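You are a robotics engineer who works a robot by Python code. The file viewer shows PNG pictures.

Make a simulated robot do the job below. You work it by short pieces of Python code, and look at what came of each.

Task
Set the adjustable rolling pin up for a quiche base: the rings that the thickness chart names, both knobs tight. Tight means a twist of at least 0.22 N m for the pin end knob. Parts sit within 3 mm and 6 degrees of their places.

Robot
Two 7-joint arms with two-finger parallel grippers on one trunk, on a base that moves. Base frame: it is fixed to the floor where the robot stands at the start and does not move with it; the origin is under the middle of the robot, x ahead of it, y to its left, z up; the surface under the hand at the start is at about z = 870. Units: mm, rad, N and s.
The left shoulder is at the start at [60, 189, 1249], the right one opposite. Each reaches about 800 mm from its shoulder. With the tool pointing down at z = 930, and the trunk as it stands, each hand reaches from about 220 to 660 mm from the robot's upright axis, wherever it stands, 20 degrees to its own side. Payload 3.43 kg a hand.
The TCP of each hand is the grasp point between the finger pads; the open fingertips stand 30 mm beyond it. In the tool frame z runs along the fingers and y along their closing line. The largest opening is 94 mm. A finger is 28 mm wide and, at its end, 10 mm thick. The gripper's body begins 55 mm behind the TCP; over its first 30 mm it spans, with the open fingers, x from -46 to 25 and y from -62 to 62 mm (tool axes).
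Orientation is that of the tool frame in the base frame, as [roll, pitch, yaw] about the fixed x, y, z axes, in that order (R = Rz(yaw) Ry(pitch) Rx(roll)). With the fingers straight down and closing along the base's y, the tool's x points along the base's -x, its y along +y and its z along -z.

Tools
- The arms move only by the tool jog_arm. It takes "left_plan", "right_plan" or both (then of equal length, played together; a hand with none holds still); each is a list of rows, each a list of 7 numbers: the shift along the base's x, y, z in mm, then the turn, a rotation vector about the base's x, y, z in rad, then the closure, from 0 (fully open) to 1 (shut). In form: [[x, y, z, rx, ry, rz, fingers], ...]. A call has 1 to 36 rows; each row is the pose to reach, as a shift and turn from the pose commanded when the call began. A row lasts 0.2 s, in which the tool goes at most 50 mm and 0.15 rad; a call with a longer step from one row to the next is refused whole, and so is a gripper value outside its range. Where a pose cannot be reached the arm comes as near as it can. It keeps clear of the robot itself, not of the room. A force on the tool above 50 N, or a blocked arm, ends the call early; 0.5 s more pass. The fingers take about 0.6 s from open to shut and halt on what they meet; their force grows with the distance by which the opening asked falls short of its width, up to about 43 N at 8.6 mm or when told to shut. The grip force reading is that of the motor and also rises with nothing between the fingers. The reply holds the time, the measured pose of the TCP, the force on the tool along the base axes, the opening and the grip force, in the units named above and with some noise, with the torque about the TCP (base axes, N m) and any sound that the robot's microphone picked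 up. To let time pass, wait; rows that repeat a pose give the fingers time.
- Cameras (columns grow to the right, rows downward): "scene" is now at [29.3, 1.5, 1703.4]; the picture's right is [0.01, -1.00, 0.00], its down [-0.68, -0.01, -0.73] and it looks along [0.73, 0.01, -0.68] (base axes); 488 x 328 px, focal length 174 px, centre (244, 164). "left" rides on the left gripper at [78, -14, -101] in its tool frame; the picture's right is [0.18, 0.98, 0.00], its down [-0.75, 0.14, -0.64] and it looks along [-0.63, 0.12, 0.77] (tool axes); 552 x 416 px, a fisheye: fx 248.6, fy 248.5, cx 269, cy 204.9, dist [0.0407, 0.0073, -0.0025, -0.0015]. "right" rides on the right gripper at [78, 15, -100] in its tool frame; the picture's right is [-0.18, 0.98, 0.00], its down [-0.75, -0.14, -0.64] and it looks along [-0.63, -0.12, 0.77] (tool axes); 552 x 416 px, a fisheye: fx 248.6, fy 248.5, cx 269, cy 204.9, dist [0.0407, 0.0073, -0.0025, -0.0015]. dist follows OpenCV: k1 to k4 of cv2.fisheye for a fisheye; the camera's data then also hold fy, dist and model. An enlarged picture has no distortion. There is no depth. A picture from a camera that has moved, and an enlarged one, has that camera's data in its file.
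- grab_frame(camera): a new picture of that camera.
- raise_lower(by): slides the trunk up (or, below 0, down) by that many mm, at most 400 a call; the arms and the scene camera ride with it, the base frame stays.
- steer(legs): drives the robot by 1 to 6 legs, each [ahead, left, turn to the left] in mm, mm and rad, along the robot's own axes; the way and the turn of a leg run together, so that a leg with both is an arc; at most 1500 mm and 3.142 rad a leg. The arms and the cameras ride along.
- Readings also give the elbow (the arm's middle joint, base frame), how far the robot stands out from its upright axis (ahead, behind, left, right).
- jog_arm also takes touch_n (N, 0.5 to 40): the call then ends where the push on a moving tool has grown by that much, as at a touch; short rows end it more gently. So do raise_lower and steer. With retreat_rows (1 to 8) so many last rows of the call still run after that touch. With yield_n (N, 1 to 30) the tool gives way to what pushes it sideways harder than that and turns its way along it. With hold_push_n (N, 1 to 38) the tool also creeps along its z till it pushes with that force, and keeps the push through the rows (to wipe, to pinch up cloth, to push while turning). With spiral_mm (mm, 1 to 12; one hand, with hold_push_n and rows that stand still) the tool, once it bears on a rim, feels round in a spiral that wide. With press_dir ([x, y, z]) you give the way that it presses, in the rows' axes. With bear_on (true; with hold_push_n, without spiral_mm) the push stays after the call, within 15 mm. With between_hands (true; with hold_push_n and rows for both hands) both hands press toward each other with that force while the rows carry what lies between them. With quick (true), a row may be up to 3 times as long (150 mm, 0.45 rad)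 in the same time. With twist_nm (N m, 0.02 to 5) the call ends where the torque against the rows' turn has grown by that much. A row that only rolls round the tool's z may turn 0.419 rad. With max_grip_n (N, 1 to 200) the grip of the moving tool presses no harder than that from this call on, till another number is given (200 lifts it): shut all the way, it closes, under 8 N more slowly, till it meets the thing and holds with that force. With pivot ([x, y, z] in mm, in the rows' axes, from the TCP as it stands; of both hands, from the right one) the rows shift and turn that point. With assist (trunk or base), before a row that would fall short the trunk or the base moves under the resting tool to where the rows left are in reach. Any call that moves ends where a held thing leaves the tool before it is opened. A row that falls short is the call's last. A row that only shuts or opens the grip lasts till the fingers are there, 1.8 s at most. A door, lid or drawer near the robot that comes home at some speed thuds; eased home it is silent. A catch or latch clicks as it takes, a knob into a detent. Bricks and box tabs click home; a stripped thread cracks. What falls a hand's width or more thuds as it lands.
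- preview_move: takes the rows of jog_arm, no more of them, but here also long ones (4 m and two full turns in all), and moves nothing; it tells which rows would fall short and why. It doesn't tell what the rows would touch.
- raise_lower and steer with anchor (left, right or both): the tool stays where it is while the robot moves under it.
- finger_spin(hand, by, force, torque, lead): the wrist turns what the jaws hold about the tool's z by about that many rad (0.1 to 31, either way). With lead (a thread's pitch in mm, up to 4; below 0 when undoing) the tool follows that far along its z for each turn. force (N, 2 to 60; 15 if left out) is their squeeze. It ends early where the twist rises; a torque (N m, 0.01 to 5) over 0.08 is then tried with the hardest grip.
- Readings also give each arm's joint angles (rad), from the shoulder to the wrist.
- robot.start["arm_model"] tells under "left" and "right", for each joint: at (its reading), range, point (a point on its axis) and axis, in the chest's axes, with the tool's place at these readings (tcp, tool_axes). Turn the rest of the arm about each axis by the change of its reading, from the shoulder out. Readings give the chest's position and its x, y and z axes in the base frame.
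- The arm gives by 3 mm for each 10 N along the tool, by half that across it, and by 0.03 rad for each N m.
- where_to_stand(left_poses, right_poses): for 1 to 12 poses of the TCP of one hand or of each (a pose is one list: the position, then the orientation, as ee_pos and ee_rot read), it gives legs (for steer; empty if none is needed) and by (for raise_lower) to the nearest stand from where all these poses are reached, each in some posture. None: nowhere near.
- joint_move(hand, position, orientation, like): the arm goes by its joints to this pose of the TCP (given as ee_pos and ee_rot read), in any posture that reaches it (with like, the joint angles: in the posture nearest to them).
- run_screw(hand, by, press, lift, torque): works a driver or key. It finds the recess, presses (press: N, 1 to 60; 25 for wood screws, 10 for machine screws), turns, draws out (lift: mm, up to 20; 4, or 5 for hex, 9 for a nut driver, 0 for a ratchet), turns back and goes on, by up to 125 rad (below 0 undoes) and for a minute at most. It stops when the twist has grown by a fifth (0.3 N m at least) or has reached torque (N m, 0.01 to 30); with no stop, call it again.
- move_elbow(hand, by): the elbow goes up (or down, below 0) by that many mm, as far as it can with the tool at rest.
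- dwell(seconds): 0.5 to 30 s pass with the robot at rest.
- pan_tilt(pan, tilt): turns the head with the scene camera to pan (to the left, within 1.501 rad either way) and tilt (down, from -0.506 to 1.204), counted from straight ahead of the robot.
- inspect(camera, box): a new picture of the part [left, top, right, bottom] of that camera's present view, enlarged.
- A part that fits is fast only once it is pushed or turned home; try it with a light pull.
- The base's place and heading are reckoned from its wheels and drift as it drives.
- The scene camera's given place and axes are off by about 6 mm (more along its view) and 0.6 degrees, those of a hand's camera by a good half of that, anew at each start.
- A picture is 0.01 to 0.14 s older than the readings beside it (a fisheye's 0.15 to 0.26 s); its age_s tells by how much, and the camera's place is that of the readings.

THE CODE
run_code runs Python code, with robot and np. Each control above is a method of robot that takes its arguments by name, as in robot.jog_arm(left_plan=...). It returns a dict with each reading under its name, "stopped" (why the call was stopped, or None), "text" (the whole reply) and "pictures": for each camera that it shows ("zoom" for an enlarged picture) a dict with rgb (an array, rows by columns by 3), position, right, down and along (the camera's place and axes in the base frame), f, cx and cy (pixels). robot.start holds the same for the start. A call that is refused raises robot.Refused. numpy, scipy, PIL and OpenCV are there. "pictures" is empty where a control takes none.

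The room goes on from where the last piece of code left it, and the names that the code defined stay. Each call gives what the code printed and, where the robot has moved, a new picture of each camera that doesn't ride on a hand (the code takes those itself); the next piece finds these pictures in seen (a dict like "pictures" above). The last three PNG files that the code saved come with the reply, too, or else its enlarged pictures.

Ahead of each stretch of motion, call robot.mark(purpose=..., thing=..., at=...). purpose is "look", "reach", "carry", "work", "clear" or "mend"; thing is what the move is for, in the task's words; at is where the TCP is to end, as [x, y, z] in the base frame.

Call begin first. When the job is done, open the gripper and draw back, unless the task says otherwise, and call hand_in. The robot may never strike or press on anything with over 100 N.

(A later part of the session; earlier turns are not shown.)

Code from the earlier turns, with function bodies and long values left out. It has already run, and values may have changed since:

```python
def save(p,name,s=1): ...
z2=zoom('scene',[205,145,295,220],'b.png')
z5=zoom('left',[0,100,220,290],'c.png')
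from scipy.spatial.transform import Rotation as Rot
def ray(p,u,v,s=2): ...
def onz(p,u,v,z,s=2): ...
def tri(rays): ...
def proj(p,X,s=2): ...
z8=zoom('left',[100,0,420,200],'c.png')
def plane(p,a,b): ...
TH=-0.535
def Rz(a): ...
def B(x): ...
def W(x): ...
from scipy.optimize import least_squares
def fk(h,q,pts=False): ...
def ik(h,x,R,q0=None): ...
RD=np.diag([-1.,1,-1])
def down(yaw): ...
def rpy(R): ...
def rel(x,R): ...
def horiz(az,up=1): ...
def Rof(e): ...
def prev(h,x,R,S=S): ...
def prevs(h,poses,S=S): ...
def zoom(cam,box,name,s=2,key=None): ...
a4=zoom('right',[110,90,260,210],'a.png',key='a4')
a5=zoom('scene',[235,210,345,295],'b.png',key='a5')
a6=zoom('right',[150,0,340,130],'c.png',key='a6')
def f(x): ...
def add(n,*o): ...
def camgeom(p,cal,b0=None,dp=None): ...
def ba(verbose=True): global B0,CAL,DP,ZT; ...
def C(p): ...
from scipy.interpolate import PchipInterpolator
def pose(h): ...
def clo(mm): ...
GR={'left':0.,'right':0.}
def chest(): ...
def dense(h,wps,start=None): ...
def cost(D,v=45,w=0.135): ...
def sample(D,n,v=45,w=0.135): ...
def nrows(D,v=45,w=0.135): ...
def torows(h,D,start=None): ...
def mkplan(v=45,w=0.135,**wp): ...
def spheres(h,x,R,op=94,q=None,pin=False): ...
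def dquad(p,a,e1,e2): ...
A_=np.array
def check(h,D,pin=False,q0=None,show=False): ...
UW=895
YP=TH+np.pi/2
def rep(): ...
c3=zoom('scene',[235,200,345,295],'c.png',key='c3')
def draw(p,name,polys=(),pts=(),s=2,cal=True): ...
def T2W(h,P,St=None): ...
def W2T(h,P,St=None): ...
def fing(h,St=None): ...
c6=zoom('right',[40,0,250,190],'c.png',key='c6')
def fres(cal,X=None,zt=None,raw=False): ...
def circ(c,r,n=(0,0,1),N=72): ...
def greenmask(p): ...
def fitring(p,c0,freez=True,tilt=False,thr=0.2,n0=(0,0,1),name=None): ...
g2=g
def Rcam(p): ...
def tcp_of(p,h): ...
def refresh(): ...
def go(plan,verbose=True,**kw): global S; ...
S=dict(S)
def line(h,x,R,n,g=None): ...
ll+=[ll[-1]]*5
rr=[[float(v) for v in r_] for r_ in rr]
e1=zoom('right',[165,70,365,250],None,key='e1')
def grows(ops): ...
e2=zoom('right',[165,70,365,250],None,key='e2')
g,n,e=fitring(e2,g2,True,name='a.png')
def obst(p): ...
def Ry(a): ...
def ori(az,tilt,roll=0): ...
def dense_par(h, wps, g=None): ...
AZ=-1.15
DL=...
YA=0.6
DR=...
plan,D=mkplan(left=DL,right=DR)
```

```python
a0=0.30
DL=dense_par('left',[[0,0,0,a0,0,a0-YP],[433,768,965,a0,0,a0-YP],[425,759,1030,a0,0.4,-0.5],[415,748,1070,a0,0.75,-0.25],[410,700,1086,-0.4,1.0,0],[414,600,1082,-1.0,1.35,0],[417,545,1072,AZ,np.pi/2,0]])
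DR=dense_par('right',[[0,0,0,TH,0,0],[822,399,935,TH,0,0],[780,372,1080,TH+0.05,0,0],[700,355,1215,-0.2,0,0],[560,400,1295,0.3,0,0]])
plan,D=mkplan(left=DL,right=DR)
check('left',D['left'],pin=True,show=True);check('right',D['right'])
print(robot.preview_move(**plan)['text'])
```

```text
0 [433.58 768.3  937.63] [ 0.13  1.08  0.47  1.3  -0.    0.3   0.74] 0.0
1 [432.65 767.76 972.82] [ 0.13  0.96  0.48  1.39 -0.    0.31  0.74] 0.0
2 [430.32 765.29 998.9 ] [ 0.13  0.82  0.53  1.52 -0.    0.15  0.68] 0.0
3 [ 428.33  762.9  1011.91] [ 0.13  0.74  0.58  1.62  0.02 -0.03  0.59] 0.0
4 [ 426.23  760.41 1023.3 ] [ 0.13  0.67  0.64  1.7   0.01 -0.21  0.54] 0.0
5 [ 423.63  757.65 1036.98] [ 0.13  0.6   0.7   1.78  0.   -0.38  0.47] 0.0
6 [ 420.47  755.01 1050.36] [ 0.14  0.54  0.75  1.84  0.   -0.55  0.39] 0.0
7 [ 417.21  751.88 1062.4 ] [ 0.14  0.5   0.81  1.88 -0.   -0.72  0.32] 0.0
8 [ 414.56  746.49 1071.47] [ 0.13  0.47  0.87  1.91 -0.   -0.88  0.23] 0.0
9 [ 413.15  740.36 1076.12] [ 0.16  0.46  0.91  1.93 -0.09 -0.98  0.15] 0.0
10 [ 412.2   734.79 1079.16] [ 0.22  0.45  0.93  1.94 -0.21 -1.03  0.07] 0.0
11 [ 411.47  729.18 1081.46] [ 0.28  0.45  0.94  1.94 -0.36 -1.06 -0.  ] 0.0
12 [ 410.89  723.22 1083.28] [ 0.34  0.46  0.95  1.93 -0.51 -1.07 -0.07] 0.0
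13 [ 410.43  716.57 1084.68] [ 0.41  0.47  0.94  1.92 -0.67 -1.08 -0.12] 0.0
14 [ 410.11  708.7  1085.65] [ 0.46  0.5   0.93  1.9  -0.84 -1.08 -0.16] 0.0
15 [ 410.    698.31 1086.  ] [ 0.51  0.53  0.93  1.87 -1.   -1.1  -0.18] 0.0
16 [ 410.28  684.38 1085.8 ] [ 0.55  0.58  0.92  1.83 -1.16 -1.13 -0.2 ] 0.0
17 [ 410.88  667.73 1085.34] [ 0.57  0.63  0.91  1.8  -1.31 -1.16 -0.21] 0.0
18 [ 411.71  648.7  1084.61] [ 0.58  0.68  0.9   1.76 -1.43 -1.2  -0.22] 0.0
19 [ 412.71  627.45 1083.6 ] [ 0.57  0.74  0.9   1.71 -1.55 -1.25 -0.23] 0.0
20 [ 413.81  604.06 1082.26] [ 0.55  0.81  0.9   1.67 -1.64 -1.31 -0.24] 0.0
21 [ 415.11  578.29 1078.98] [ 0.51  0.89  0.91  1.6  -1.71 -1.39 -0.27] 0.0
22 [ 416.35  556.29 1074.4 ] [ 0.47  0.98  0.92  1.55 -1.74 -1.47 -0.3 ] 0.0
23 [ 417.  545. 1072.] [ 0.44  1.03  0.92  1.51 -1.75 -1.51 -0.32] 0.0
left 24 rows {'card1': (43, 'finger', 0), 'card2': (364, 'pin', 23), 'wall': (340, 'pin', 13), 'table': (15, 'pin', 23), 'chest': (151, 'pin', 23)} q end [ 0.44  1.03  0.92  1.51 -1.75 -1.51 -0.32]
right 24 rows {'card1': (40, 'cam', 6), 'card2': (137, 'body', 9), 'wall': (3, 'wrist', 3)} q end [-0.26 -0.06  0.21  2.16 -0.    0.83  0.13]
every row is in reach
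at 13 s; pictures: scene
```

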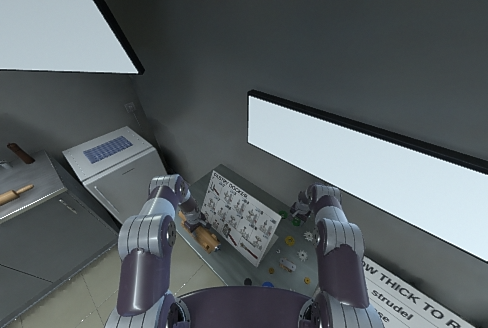

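```python
plan,D=mkplan(v=32,w=0.13,left=DL,right=DR)
assert robot.preview_move(**plan)['text'].startswith('every')
robot.mark(purpose='carry',thing='rolling pin and 4 mm ring',at=[float(v) for v in W([417,545,1072])])
go(plan)
def zoomat(cam,X,half,name=None,key=None):
    p=robot.grab_frame(camera=cam)['pictures'][cam];p['cam']=cam;u,v=proj(C(p),X,1)[0];H,Wd=np.asarray(p['rgb']).shape[:2]
    hv=half*(H/Wd if cam=='scene' else 1)
    return zoom(cam,[max(0,u-half),max(0,v-hv),min(Wd,u+half),min(H,v+hv)],name,key=key)
top=T2W('left',[-150,0,0])[0];print(top,B(top))
def pinpolys(c,n=(0,0,1)):
    n=A_(n,float);return [circ(c,22,n),circ(c,8,n),circ(c+5*n,8,n),circ(c+20*n,4,n),circ(c-100*n,22,n)]
f1=zoomat('scene',top-[0,0,50],41,key='f1');draw(f1,'a.png',pinpolys(top))
f2=zoomat('right',top-[0,0,40],70,key='f2');draw(f2,'b.png',pinpolys(top))
f3=zoom('left',[130,0,420,260],'c.png',key='f3')
```

```text
stopped: None t 19.2 chest [345.7, 121.9, 1348.5]
  left [ 635.29  254.66 1073.88] B [ 416.68  542.97 1073.88] [-2.8311, 1.5686, 2.2957] F [ 0.6  0.2 -3.2] T [ 0.    0.01 -0.01] op 48.0 42.4 q [ 0.44  1.01  0.93  1.52 -1.75 -1.51 -0.32]
  right [ 684.6    57.22 1295.14] B [ 559.76  398.26 1295.14] [3.1379, 0.0011, -2.8433] F [ 0.2 -1.  -0.7] T [-0.01 -0.01 -0.02] op 50.2 18.9 q [-0.25 -0.11  0.31  2.11  0.01  0.83  0.12]
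  * left joints allow a turn about the tool's z of [2.967, -3.491]
  * right joints allow a turn about the tool's z of [2.793, -3.142]
[ 635.51  254.41 1223.88] [ 417.    542.87 1223.88]
at 19 s; pictures: scene, a.png, b.png, c.png
```

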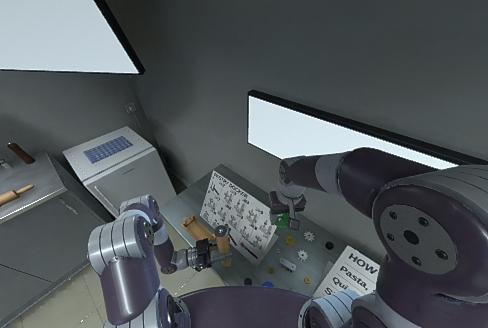

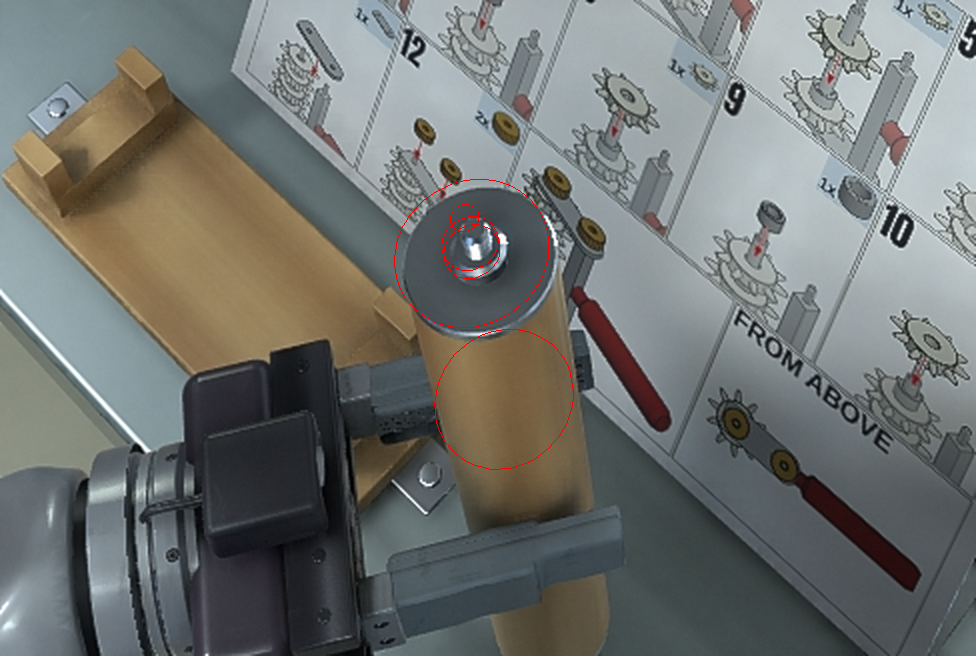

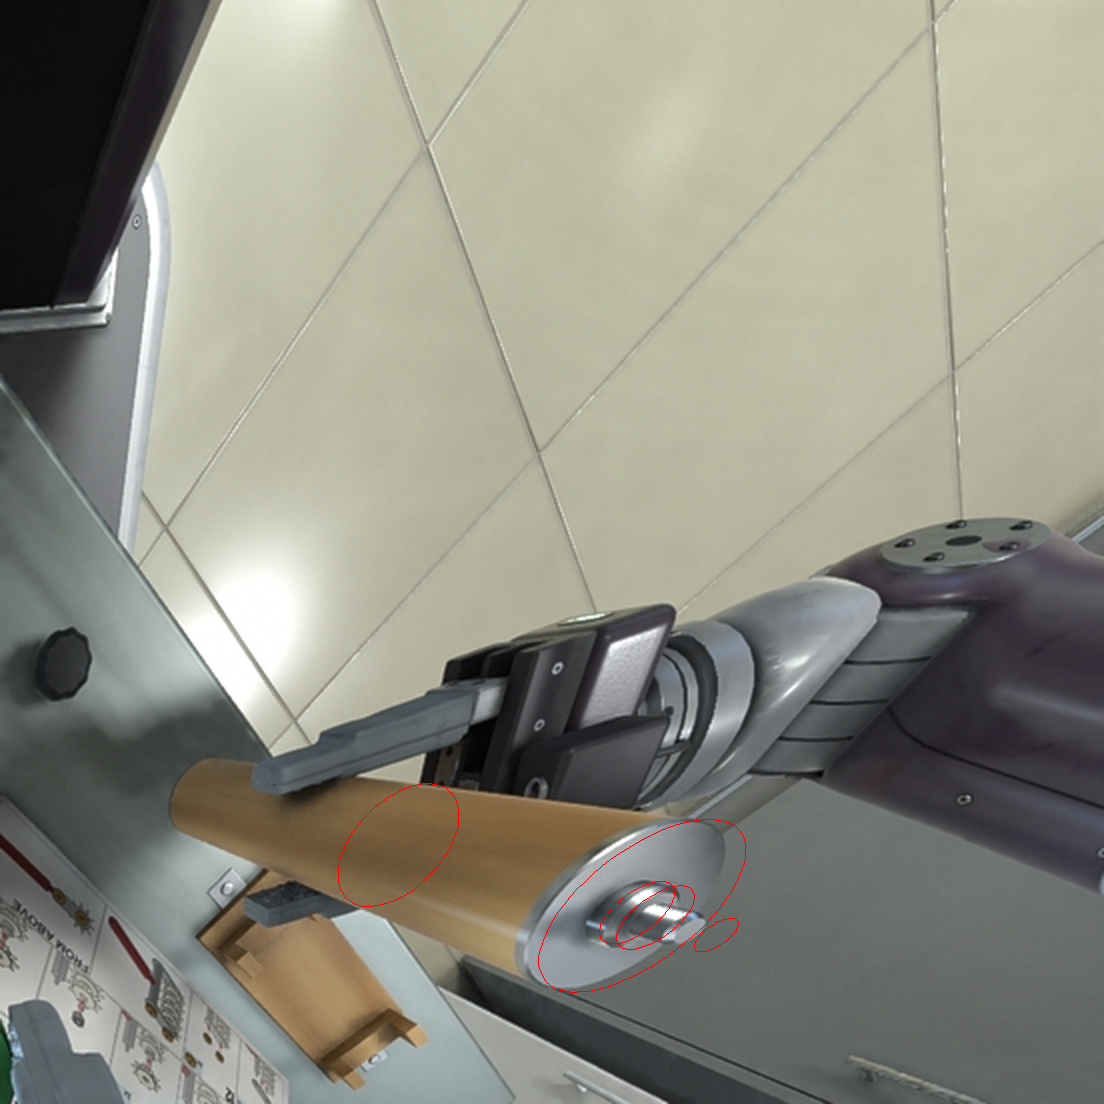

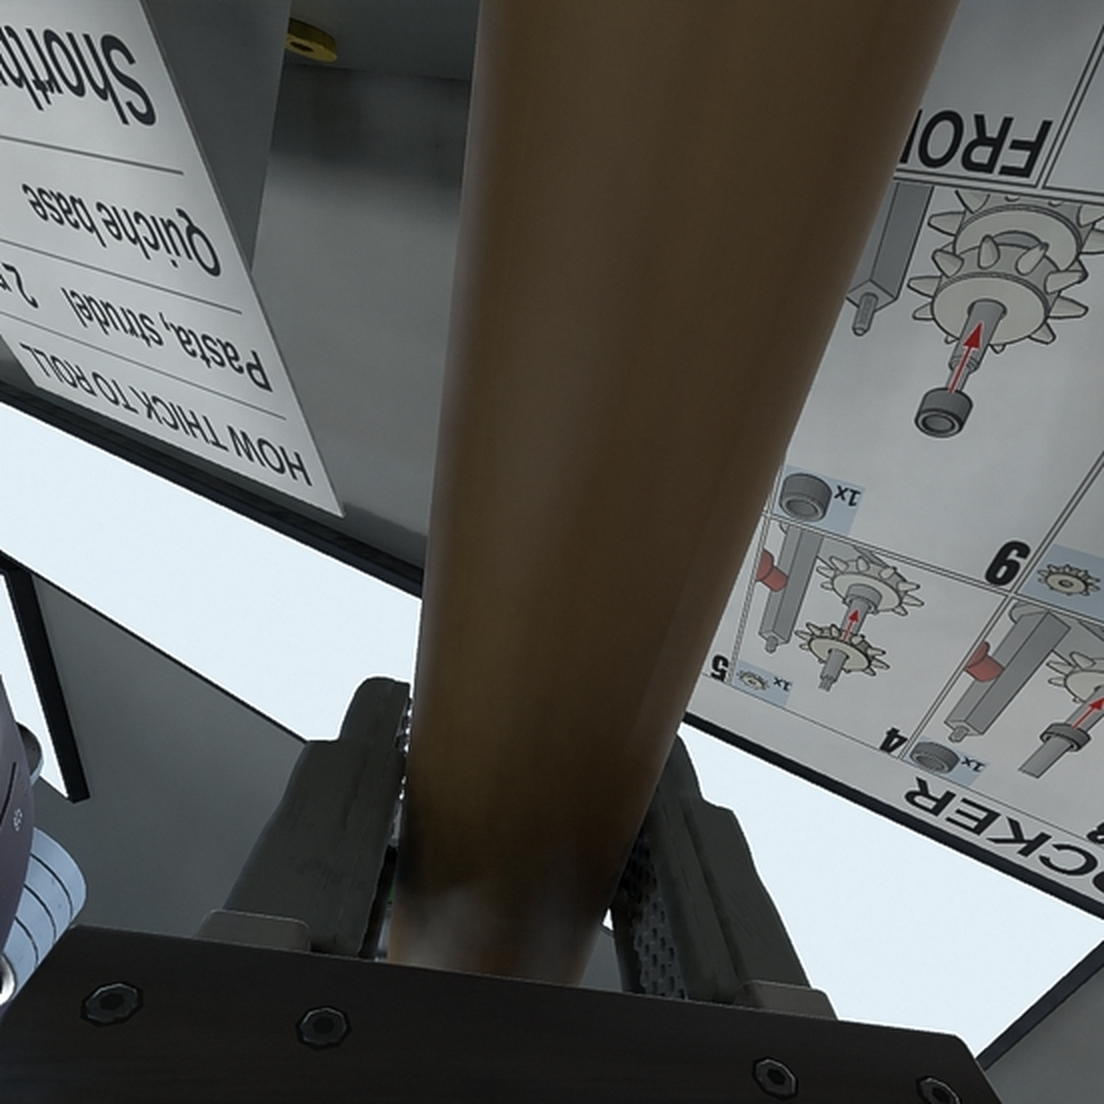

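```python
def fitcirc(obs,c0,r,n=(0,0,1),fixz=None):
    n=A_(n,float);RS=[ray(C(p),u,v) for p,pts in obs for u,v in pts]
    def f(x):
        c=A_([x[0],x[1],x[2] if fixz is None else fixz]);return [np.linalg.norm(o+d*((c-o)@n)/(d@n)-c)-r for o,d in RS]
    s=least_squares(f,c0);c=s.x.copy()
    if fixz is not None: c[2]=fixz
    return c,np.abs(s.fun).max()
c,e=fitcirc([(f1,[(402,268),(480,186),(557,252),(478,333),(425,209),(534,310)]),(f2,[(524,958),(560,990),(690,820),(725,848),(600,853),(670,945)])],top,22);print(c,B(c),e,W2T('left',c))
top=c
f4=zoomat('right',top+[0,0,5],22,key='f4');draw(f4,'a.png',pinpolys(top));save(f4,'b.png',2)
silv=[(f1,(412,320),(495,640)),(f1,(560,255),(608,615)),(f2,(215,758),(690,817)),(f2,(180,828),(535,984))]
PLv=[plane(C(p),a,b) for p,a,b in silv]
def fax(x,PLv,z0=1220): return [abs((A_([x[0]+x[2]*(z-z0),x[1]+x[3]*(z-z0),z])-o)@n)-22 for o,n in PLv for z in (z0,z0-300)]
s=least_squares(fax,[top[0],top[1],0,0],args=(PLv,));print(s.x*[1,1,1000,1000],s.fun,pose('left')[1][:,0]*1000)
f5=zoom('right',[165,70,365,250],None,key='f5')
g,n,e=fitring(f5,T2W('right',[0,0,25])[0],True,name='c.png');print(e,W2T('right',g))
g,n,e=fitring(f5,T2W('right',[0,0,25])[0],True,tilt=True);print(e,W2T('right',g),n*1000)
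```

```text
[ 635.67  252.15 1221.89] [ 418.3   541.01 1221.89] 1.4160806273041118 [-148.01   -0.76    2.14]
[635.79 252.42   0.94 -10.47] [ 0.7  -0.01  0.58  0.16  0.14 -0.63  0.3  -0.71] [   -1.46     1.64 -1000.  ]
0.1282562809310548 [-0.97 -0.17 25.41]
0.05526135556865697 [-1.24 -0.27 26.22] [-48.52   7.43 998.79]
at 19 s; pictures: a.png, b.png, c.png
```

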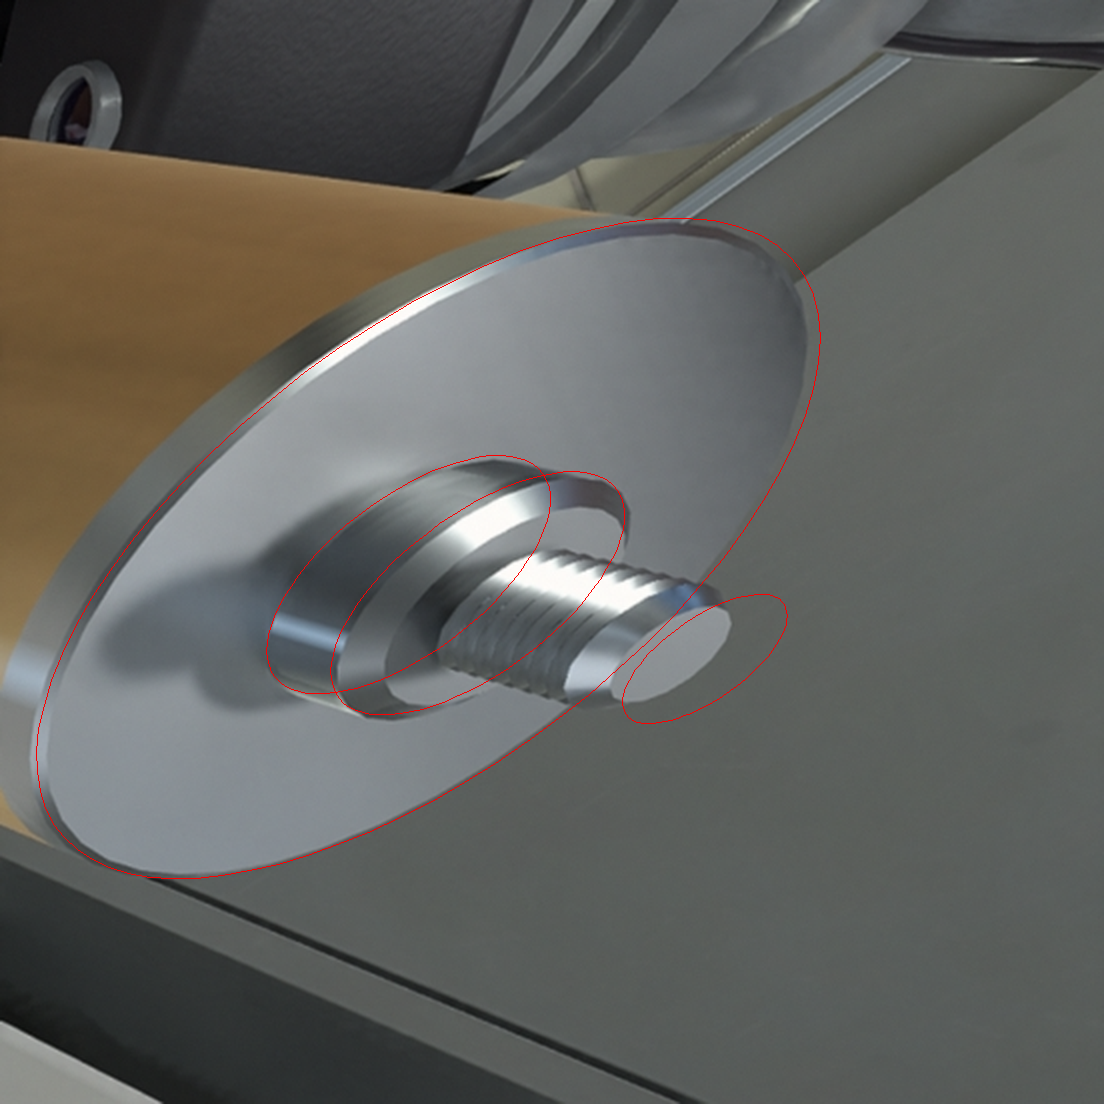

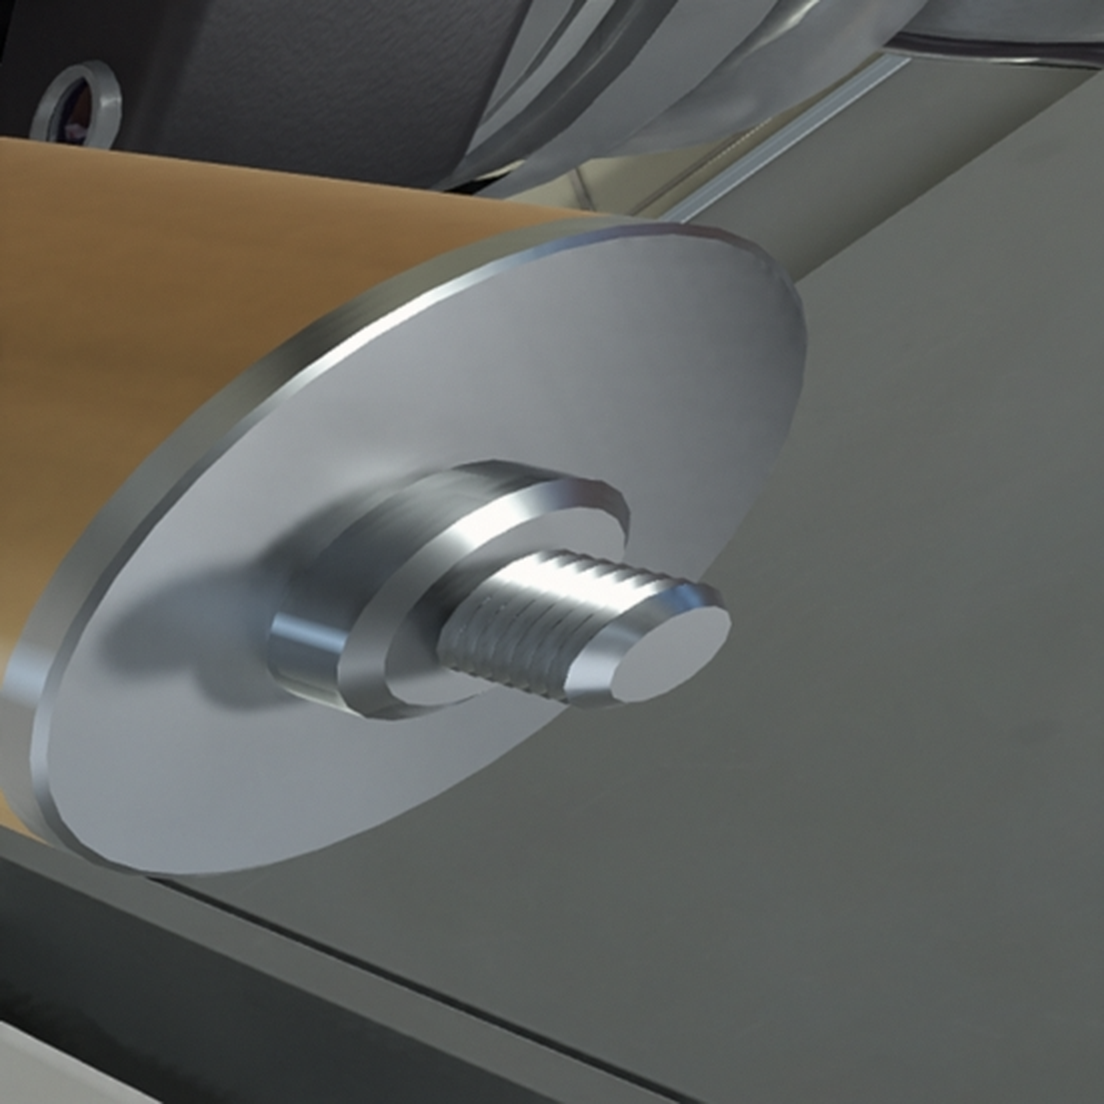

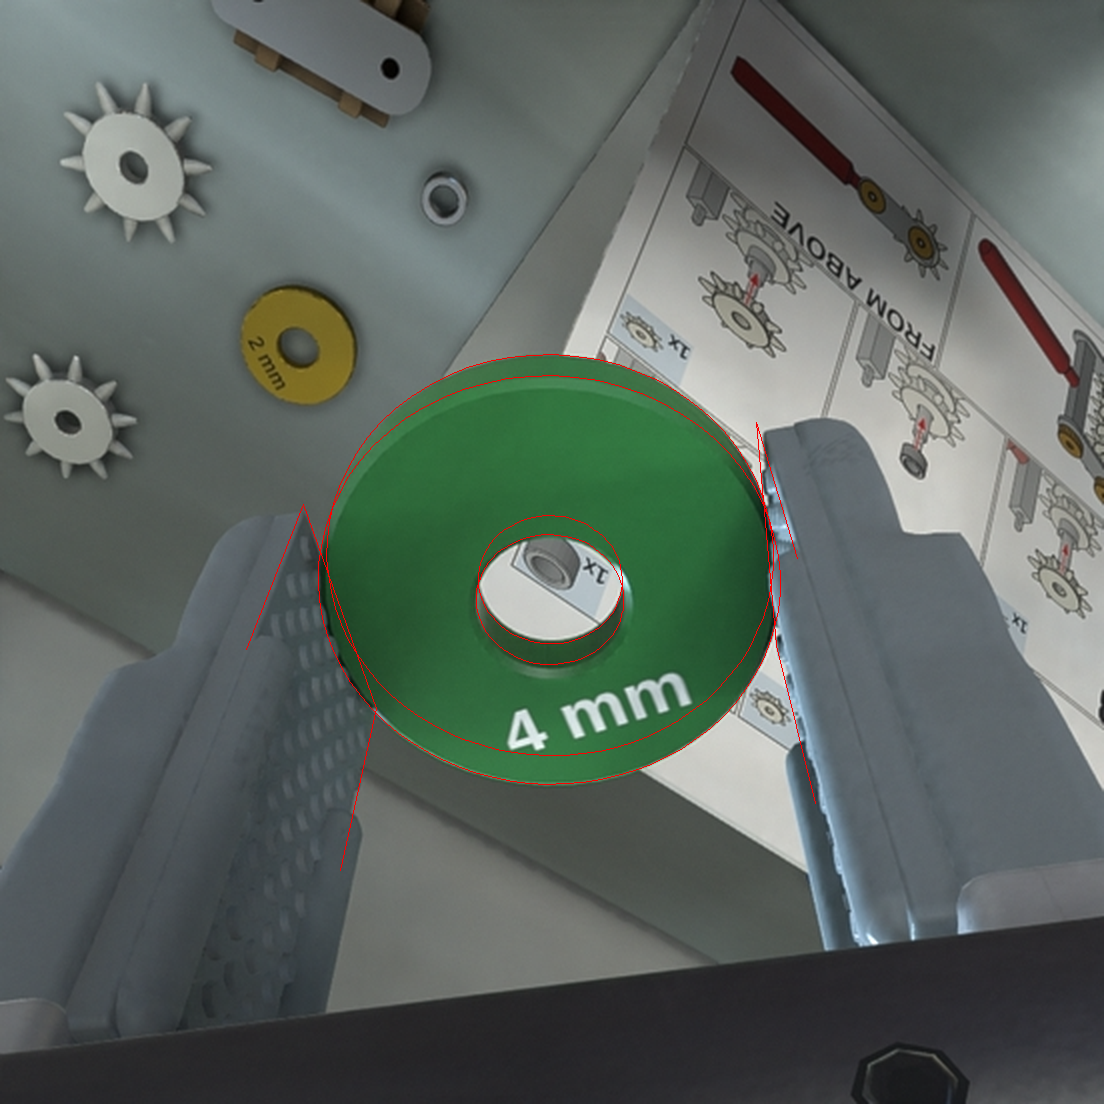

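```python
def pinpolys(c,n=(0,0,1)):
    n=A_(n,float);return [circ(c-.5*n,22,n),circ(c,7.8,n),circ(c+5.2*n,7.8,n),circ(c+17.6*n,2.9,n)]
RA=down(YA);roff=A_([-1.0,-0.2,0])
tgt=A_([top[0],top[1],1294])-RA@roff
robot.mark(purpose='carry',thing='4 mm ring',at=[float(tgt[0]),float(tgt[1]),1254.])
plan,D=mkplan(v=35,right=[(tgt,RA)])
print(robot.preview_move(**plan)['text'])
go(plan)
h1=zoom('right',[195,70,335,210],None,key='h1');draw(h1,'a.png',pinpolys(top))
h2=zoomat('scene',top+[0,0,20],41,key='h2');draw(h2,'b.png',pinpolys(top))
```

```text
every row is in reach
stopped: None t 21.4 chest [346.1, 123.3, 1349.6]
  left [ 634.98  255.18 1073.91] B [ 416.15  543.27 1073.91] [-2.7969, 1.5689, 2.33] F [ 0.1  0.  -3.9] T [-0.03  0.01  0.04] op 48.0 42.7 q [ 0.44  1.01  0.93  1.52 -1.75 -1.51 -0.32]
  right [ 634.58  251.95 1292.49] B [ 417.45  540.28 1292.49] [-3.1405, -0.0004, -2.54] F [ 0.4  0.  -0.3] T [ 0.01 -0.03 -0.02] op 50.2 18.7 q [-0.83  0.18  0.26  1.78 -0.    0.92  0.39]
  * right joints allow a turn about the tool's z of [2.618, -3.316]
at 21 s; pictures: scene, a.png, b.png
```

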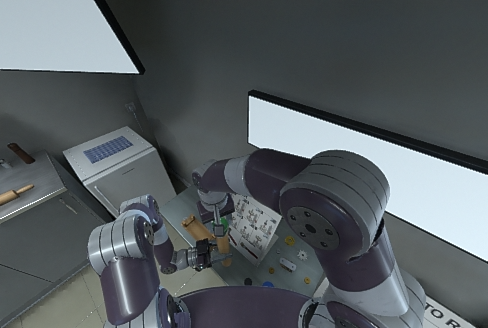

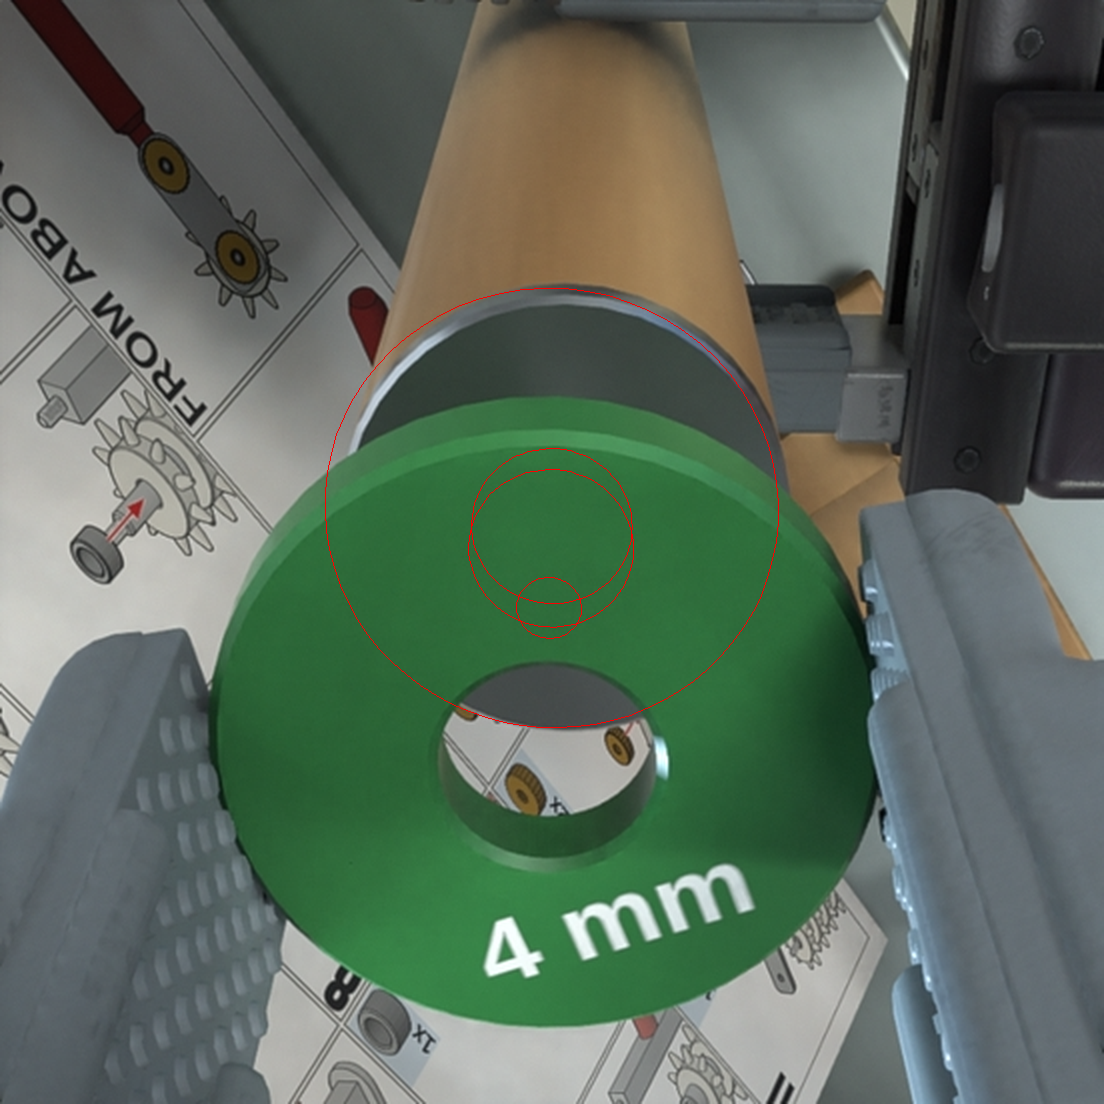

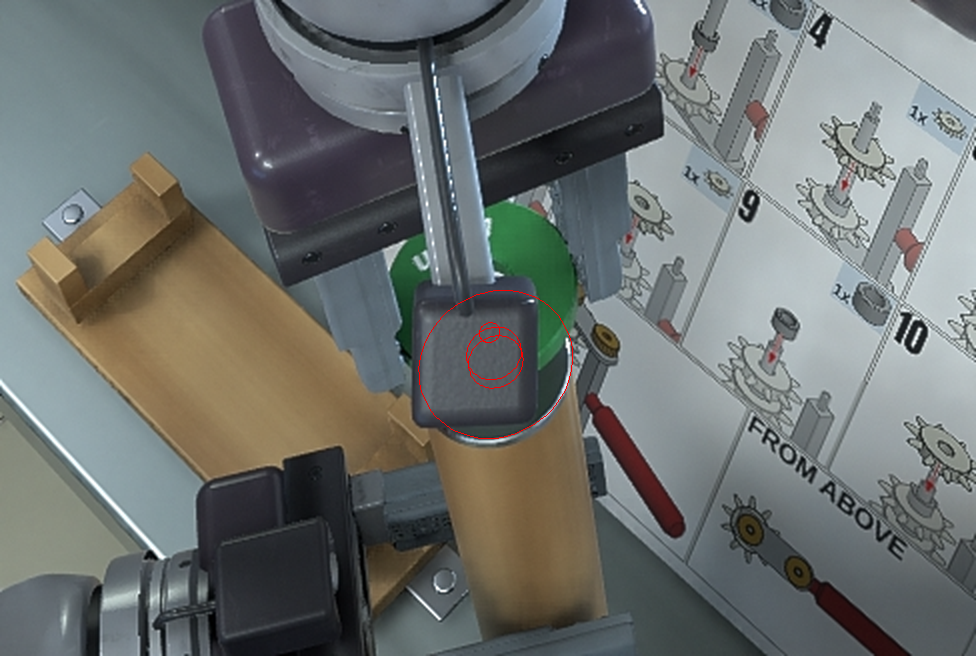

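```python
c,e=fitcirc([(h1,[(349,448),(440,328),(563,294),(690,335),(785,470),(460,703),(565,730),(645,714)])],top,21.9);print(c,e,W2T('right',c))
c,e=fitcirc([(h1,[(349,448),(440,328),(563,294),(690,335),(785,470),(460,703),(565,730),(645,714)])],top,21.9,fixz=1220.5);print(c,e,W2T('right',c))
tgt=A_([c[0],c[1],1263])-RA@roff
rows=line('right',[tgt[0],tgt[1],1278],RA,2)
for i in range(3): rows.append([float(v) for v in A_(rows[-1])+[0,0,-5,0,0,0,0]])
go(dict(right_plan=rows),touch_n=3)
h3=zoom('right',[195,70,335,210],'a.png',key='h3')
```

```text
[ 635.76  253.44 1220.73] 0.15747465221619805 [-1.85  0.64 71.76]
[ 635.84  253.47 1220.5 ] 0.1575855023321786 [-1.94  0.62 71.99]
stopped: None t 23.1 chest [346.2, 123.6, 1349.6]
  left [ 634.04  255.49 1074.02] B [ 415.18  543.05 1074.02] [-1.814, 1.5688, -2.9727] F [ 0.8  0.4 -3.5] T [ 0.02  0.03 -0.02] op 48.0 42.7 q [ 0.44  1.01  0.93  1.52 -1.75 -1.51 -0.32]
  right [ 634.97  254.01 1264.18] B [ 416.74  542.25 1264.18] [-3.1404, 0.0008, -2.5399] F [-0.3 -0.8 -1.5] T [0.   0.02 0.  ] op 50.2 18.8 q [-0.83  0.21  0.3   1.79 -0.    0.83  0.39]
  * right joints allow a turn about the tool's z of [2.618, -3.316]
at 23 s; pictures: scene, a.png
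```

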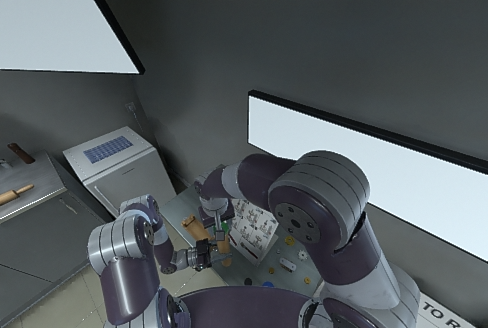

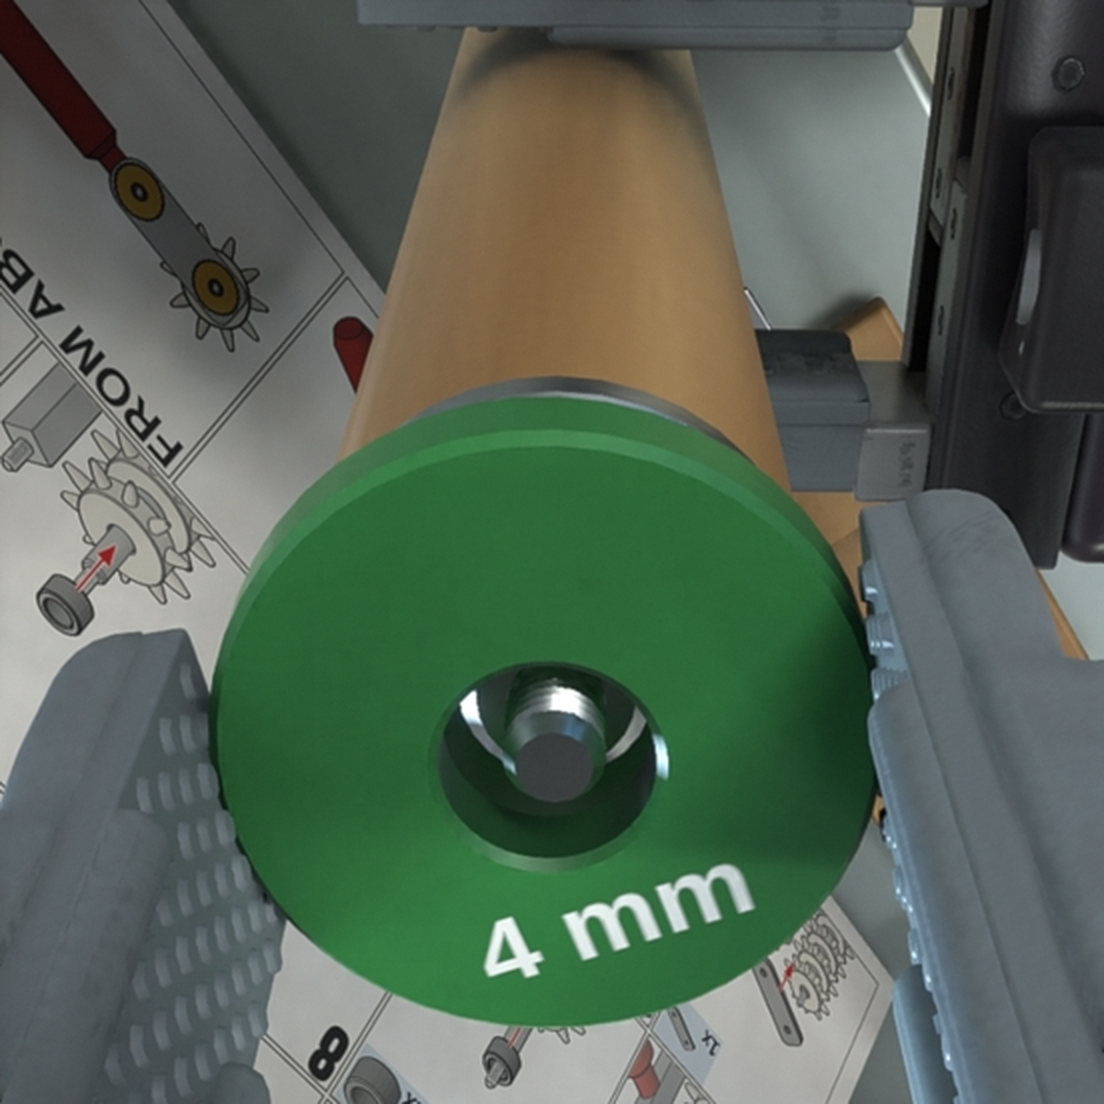

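```python
dy=RA@[0,0.4,0]
rows=[[float(dy[0]),float(dy[1]),-z,0,0,0,GR['right']] for z in (3,6,8,10,11.5,13,14.5,16)]
go(dict(right_plan=rows),touch_n=4)
h4=zoom('right',[195,70,335,210],'a.png',key='h4')
```

```text
stopped: stopped in row 7 (right hand): the force on the tool changed by as much as was asked; the commanded pose now lies on the row's line, as far along as the tool got t 24.9 chest [346.1, 123.4, 1349.6]
  left [ 634.42  255.44 1073.61] B [ 415.54  543.2  1073.61] [-2.0639, 1.5677, 3.0606] F [ 1.1 -1.1 -5.1] T [0.01 0.01 0.01] op 48.0 42.6 q [ 0.44  1.01  0.93  1.52 -1.75 -1.51 -0.31]
  right [ 635.64  253.18 1253.8 ] B [ 417.74  541.88 1253.8 ] [3.141, -0.0012, -2.5407] F [ 0.1 -0.4 -0.2] T [ 0.04  0.02 -0.03] op 50.2 18.9 q [-0.83  0.22  0.32  1.8   0.    0.8   0.39]
  * right joints allow a turn about the tool's z of [2.618, -3.316]
  * stopped in row 7 (right hand) the force on the tool changed by as much as was asked; the commanded pose now lies on the row's line, as far along as the tool got
at 25 s; pictures: scene, a.png
```

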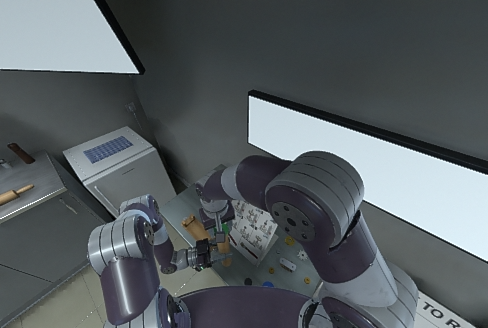

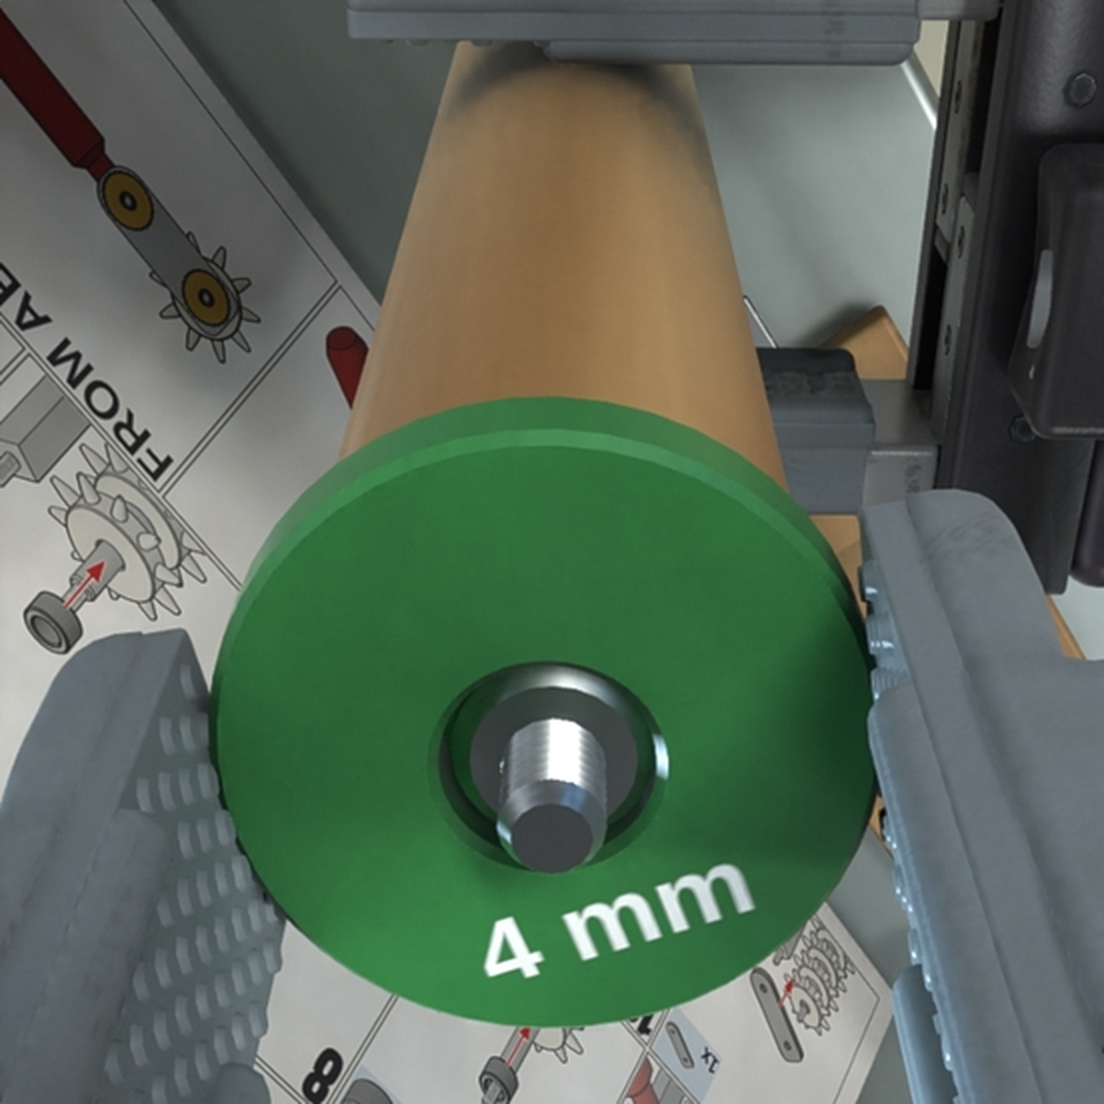

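```python
SEAT1=T2W('right',[-1,-0.1,25.4])[0];XS1=pose('right')[0];print(SEAT1)
k1,e=tri([ray(C(a6),975,225),ray(C(f2),65,663),ray(C(a5),163,547),ray(C(c3),197,562),ray(C(z2),203,503),ray(C(z8),416,836)]);print(k1,B(k1),e)
k2,e=tri([ray(C(a4),194,504),ray(C(a5),797,268),ray(C(c6),700,1023),ray(C(z5),416,716)]);print(k2,B(k2),e)
k1b=B(k1)
YK=1.0
DR=dense_par('right',[[0,0,0,YA,0,0],[419,540,1285,YA,0,0],[450,455,1285,0.75,0,0],[465,405,1200,0.95,0,0],[450,410,1060,YK,0,0],[k1b[0]+4,k1b[1]-2,965,YK,0,0]],g=clo(66))
plan,D=mkplan(right=DR);check('right',D['right'],show=True)
print(robot.preview_move(**plan)['text'])
```

```text
[ 636.49  253.66 1228.4 ]
[578.41 146.94 890.25] [422.67 421.31 890.25] [3.91, 2.06, 3.04, 3.52, 0.39, 2.79]
[ 803.88 -237.64  894.08] [812.71 205.42 894.08] [1.08, 0.61, 1.4, 0.46]
0 [ 418.03  541.45 1271.75] [-0.82  0.21  0.29  1.79  0.    0.86  0.39] 0.0
1 [ 427.2   519.13 1285.  ] [-0.79  0.12  0.29  1.86  0.    0.87  0.33] 0.0
2 [ 442.5   476.93 1285.  ] [-0.73 -0.    0.32  2.    0.    0.82  0.2 ] 0.0
3 [ 455.56  437.09 1275.1 ] [-0.66 -0.1   0.35  2.14  0.    0.76  0.02] 0.0
4 [ 462.43  413.93 1237.57] [-0.62 -0.11  0.43  2.22  0.    0.59 -0.12] 0.0
5 [ 464.95  405.02 1194.04] [-0.6  -0.05  0.54  2.24  0.    0.42 -0.19] 0.0
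6 [ 462.14  405.92 1149.26] [-0.61  0.06  0.64  2.2   0.    0.25 -0.2 ] 0.0
7 [ 456.68  407.71 1104.74] [-0.63  0.18  0.73  2.12  0.01  0.1  -0.2 ] 0.0
8 [ 450.06  409.98 1060.39] [-0.66  0.34  0.79  2.04 -0.03 -0.02 -0.14] 0.0
9 [ 441.15  413.41 1016.55] [-0.7   0.49  0.84  1.92 -0.01 -0.11 -0.12] 0.0
10 [431.78 417.22 982.09] [-0.74  0.61  0.87  1.82 -0.   -0.16 -0.08] 0.0
11 [426.67 419.31 965.  ] [-0.77  0.67  0.88  1.77 -0.   -0.18 -0.06] 0.0
right 12 rows {'card1': (56, 'finger', 11), 'card2': (246, 'cam', 11), 'wall': (323, 'body', 5)} q end [-0.77  0.67  0.88  1.77 -0.   -0.18 -0.06]
right hand would fall short: row 9, 10, 11, 12 (row 9: the arm would meet the robot's body; short by 17.0 mm and 0.0 rad; another posture of the arm reaches the last pose; with assist the robot looks for a place from which the rows are in reach)
at 25 s; pictures: scene
```

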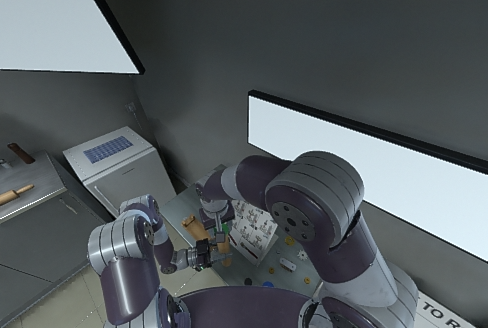

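```python
for YK in (0.0,0.3,0.6,1.0,1.4):
  for (um,vm) in ((465,410),(485,395),(470,430)):
    DR=dense_par('right',[[0,0,0,YA,0,0],[419,540,1285,YA,0,0],[455,455,1285,(YA+YK)/2,0,0],[um+5,vm,1200,YK,0,0],[um,vm,1050,YK,0,0],[k1b[0]+10,k1b[1]-2,960,YK,0,0],[k1b[0],k1b[1],903,YK,0,0]],g=clo(66))
    plan,D=mkplan(right=DR);print(YK,um,vm,len(plan['right_plan']),robot.preview_move(**plan)['text'][:130])
```

```text
0.0 465 410 15 right hand would fall short: row 10, 11, 12, 13, 14, 15 (row 10: the arm would meet the robot's body; short by 37.0 mm and 0.0 rad
0.0 485 395 15 every row is in reach
0.0 470 430 15 every row is in reach
0.3 465 410 14 right hand would fall short: row 8, 9, 10, 11, 12, 13, 14 (row 8: the arm would meet the robot's body; short by 20.0 mm and 0.0 ra
0.3 485 395 14 right hand would fall short: row 10, 11, 12, 13, 14 (row 10: the arm would meet the robot's body; short by 35.0 mm and 0.0 rad; an
0.3 470 430 14 every row is in reach
0.6 465 410 14 right hand would fall short: row 8, 9, 10, 11, 12, 13, 14 (row 8: the arm would meet the robot's body; short by 12.0 mm and 0.0 ra
0.6 485 395 14 every row is in reach
0.6 470 430 14 every row is in reach
1.0 465 410 14 every row is in reach
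1.0 485 395 14 every row is in reach
1.0 470 430 14 every row is in reach
1.4 465 410 16 every row is in reach
1.4 485 395 16 every row is in reach
1.4 470 430 16 every row is in reach
at 25 s; pictures: scene
```

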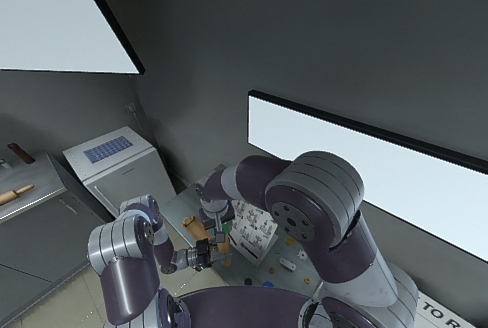

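```python
YK=1.1
DR=dense_par('right',[[0,0,0,YA,0,0],[418.5,541,1287,YA,0,0],[460,455,1285,0.85,0,0],[480,418,1200,YK,0,0],[474,418,1050,YK,0,0],[k1b[0]+10,k1b[1]-2,958,YK,0,0]],g=clo(66))
plan,D=mkplan(v=40,right=DR);check('right',D['right'])
rows=plan['right_plan']
for r_ in rows[5:]: r_[6]=clo(56)
plan={'right_plan':grows([66,66])+rows}
t=robot.preview_move(**plan)['text'];print(t);assert t.startswith('every')
robot.mark(purpose='reach',thing='pin end knob',at=[float(k1[0]),float(k1[1]),905.])
go(plan)
i1=zoomat('right',k1,50,key='i1')
def bright(p,name,g=0.55):
    q=dict(p);q['rgb']=(255*(np.asarray(p['rgb'])/255.)**g).astype(np.uint8)
    if name: save(q,name,2)
    return q
bright(i1,'a.png')
i2=zoomat('scene',SEAT1,41,'b.png',key='i2')
i3=zoomat('left',k1+[0,0,20],50,'c.png',key='i3')
```

```text
right 14 rows {'card1': (45, 'finger', 11), 'card2': (231, 'cam', 11), 'wall': (310, 'body', 6)} q end [-0.74  0.7   0.88  1.74 -0.   -0.18 -0.19]
every row is in reach
stopped: None t 28.8 chest [346.1, 123.4, 1347.2]
  left [ 634.44  255.69 1073.52] B [ 415.43  543.43 1073.52] [-1.8083, 1.5687, -2.9669] F [-0.7  0.4 -3.9] T [-0.01 -0.04  0.  ] op 48.0 42.1 q [ 0.44  1.    0.93  1.52 -1.75 -1.51 -0.32]
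  right [586.63 139.51 955.26] B [433.53 419.1  955.26] [-3.1402, -0.0059, -2.037] F [-1.   0.6 -0.1] T [-0.06 -0.01  0.01] op 56.1 0.0 q [-0.74  0.77  0.76  1.84  0.01 -0.21 -0.2 ]
  * right joints allow a turn about the tool's z of [3.142, -2.793]
Traceback (most recent call last):
  File "code36", line 18, in <module>
    i3=zoomat('left',k1+[0,0,20],50,'c.png',key='i3')
  File "code29", line 9, in zoomat
    return zoom(cam,[max(0,u-half),max(0,v-hv),min(Wd,u+half),min(H,v+hv)],name,key=key)
  File "code12", line 4, in zoom
    r=robot.inspect(camera=cam,box=[float(b) for b in box]); p=r['pictures']['zoom'];
Refused: -55.267510294528705 is not a number from 0 to 416
at 29 s; pictures: scene, a.png, b.png
```

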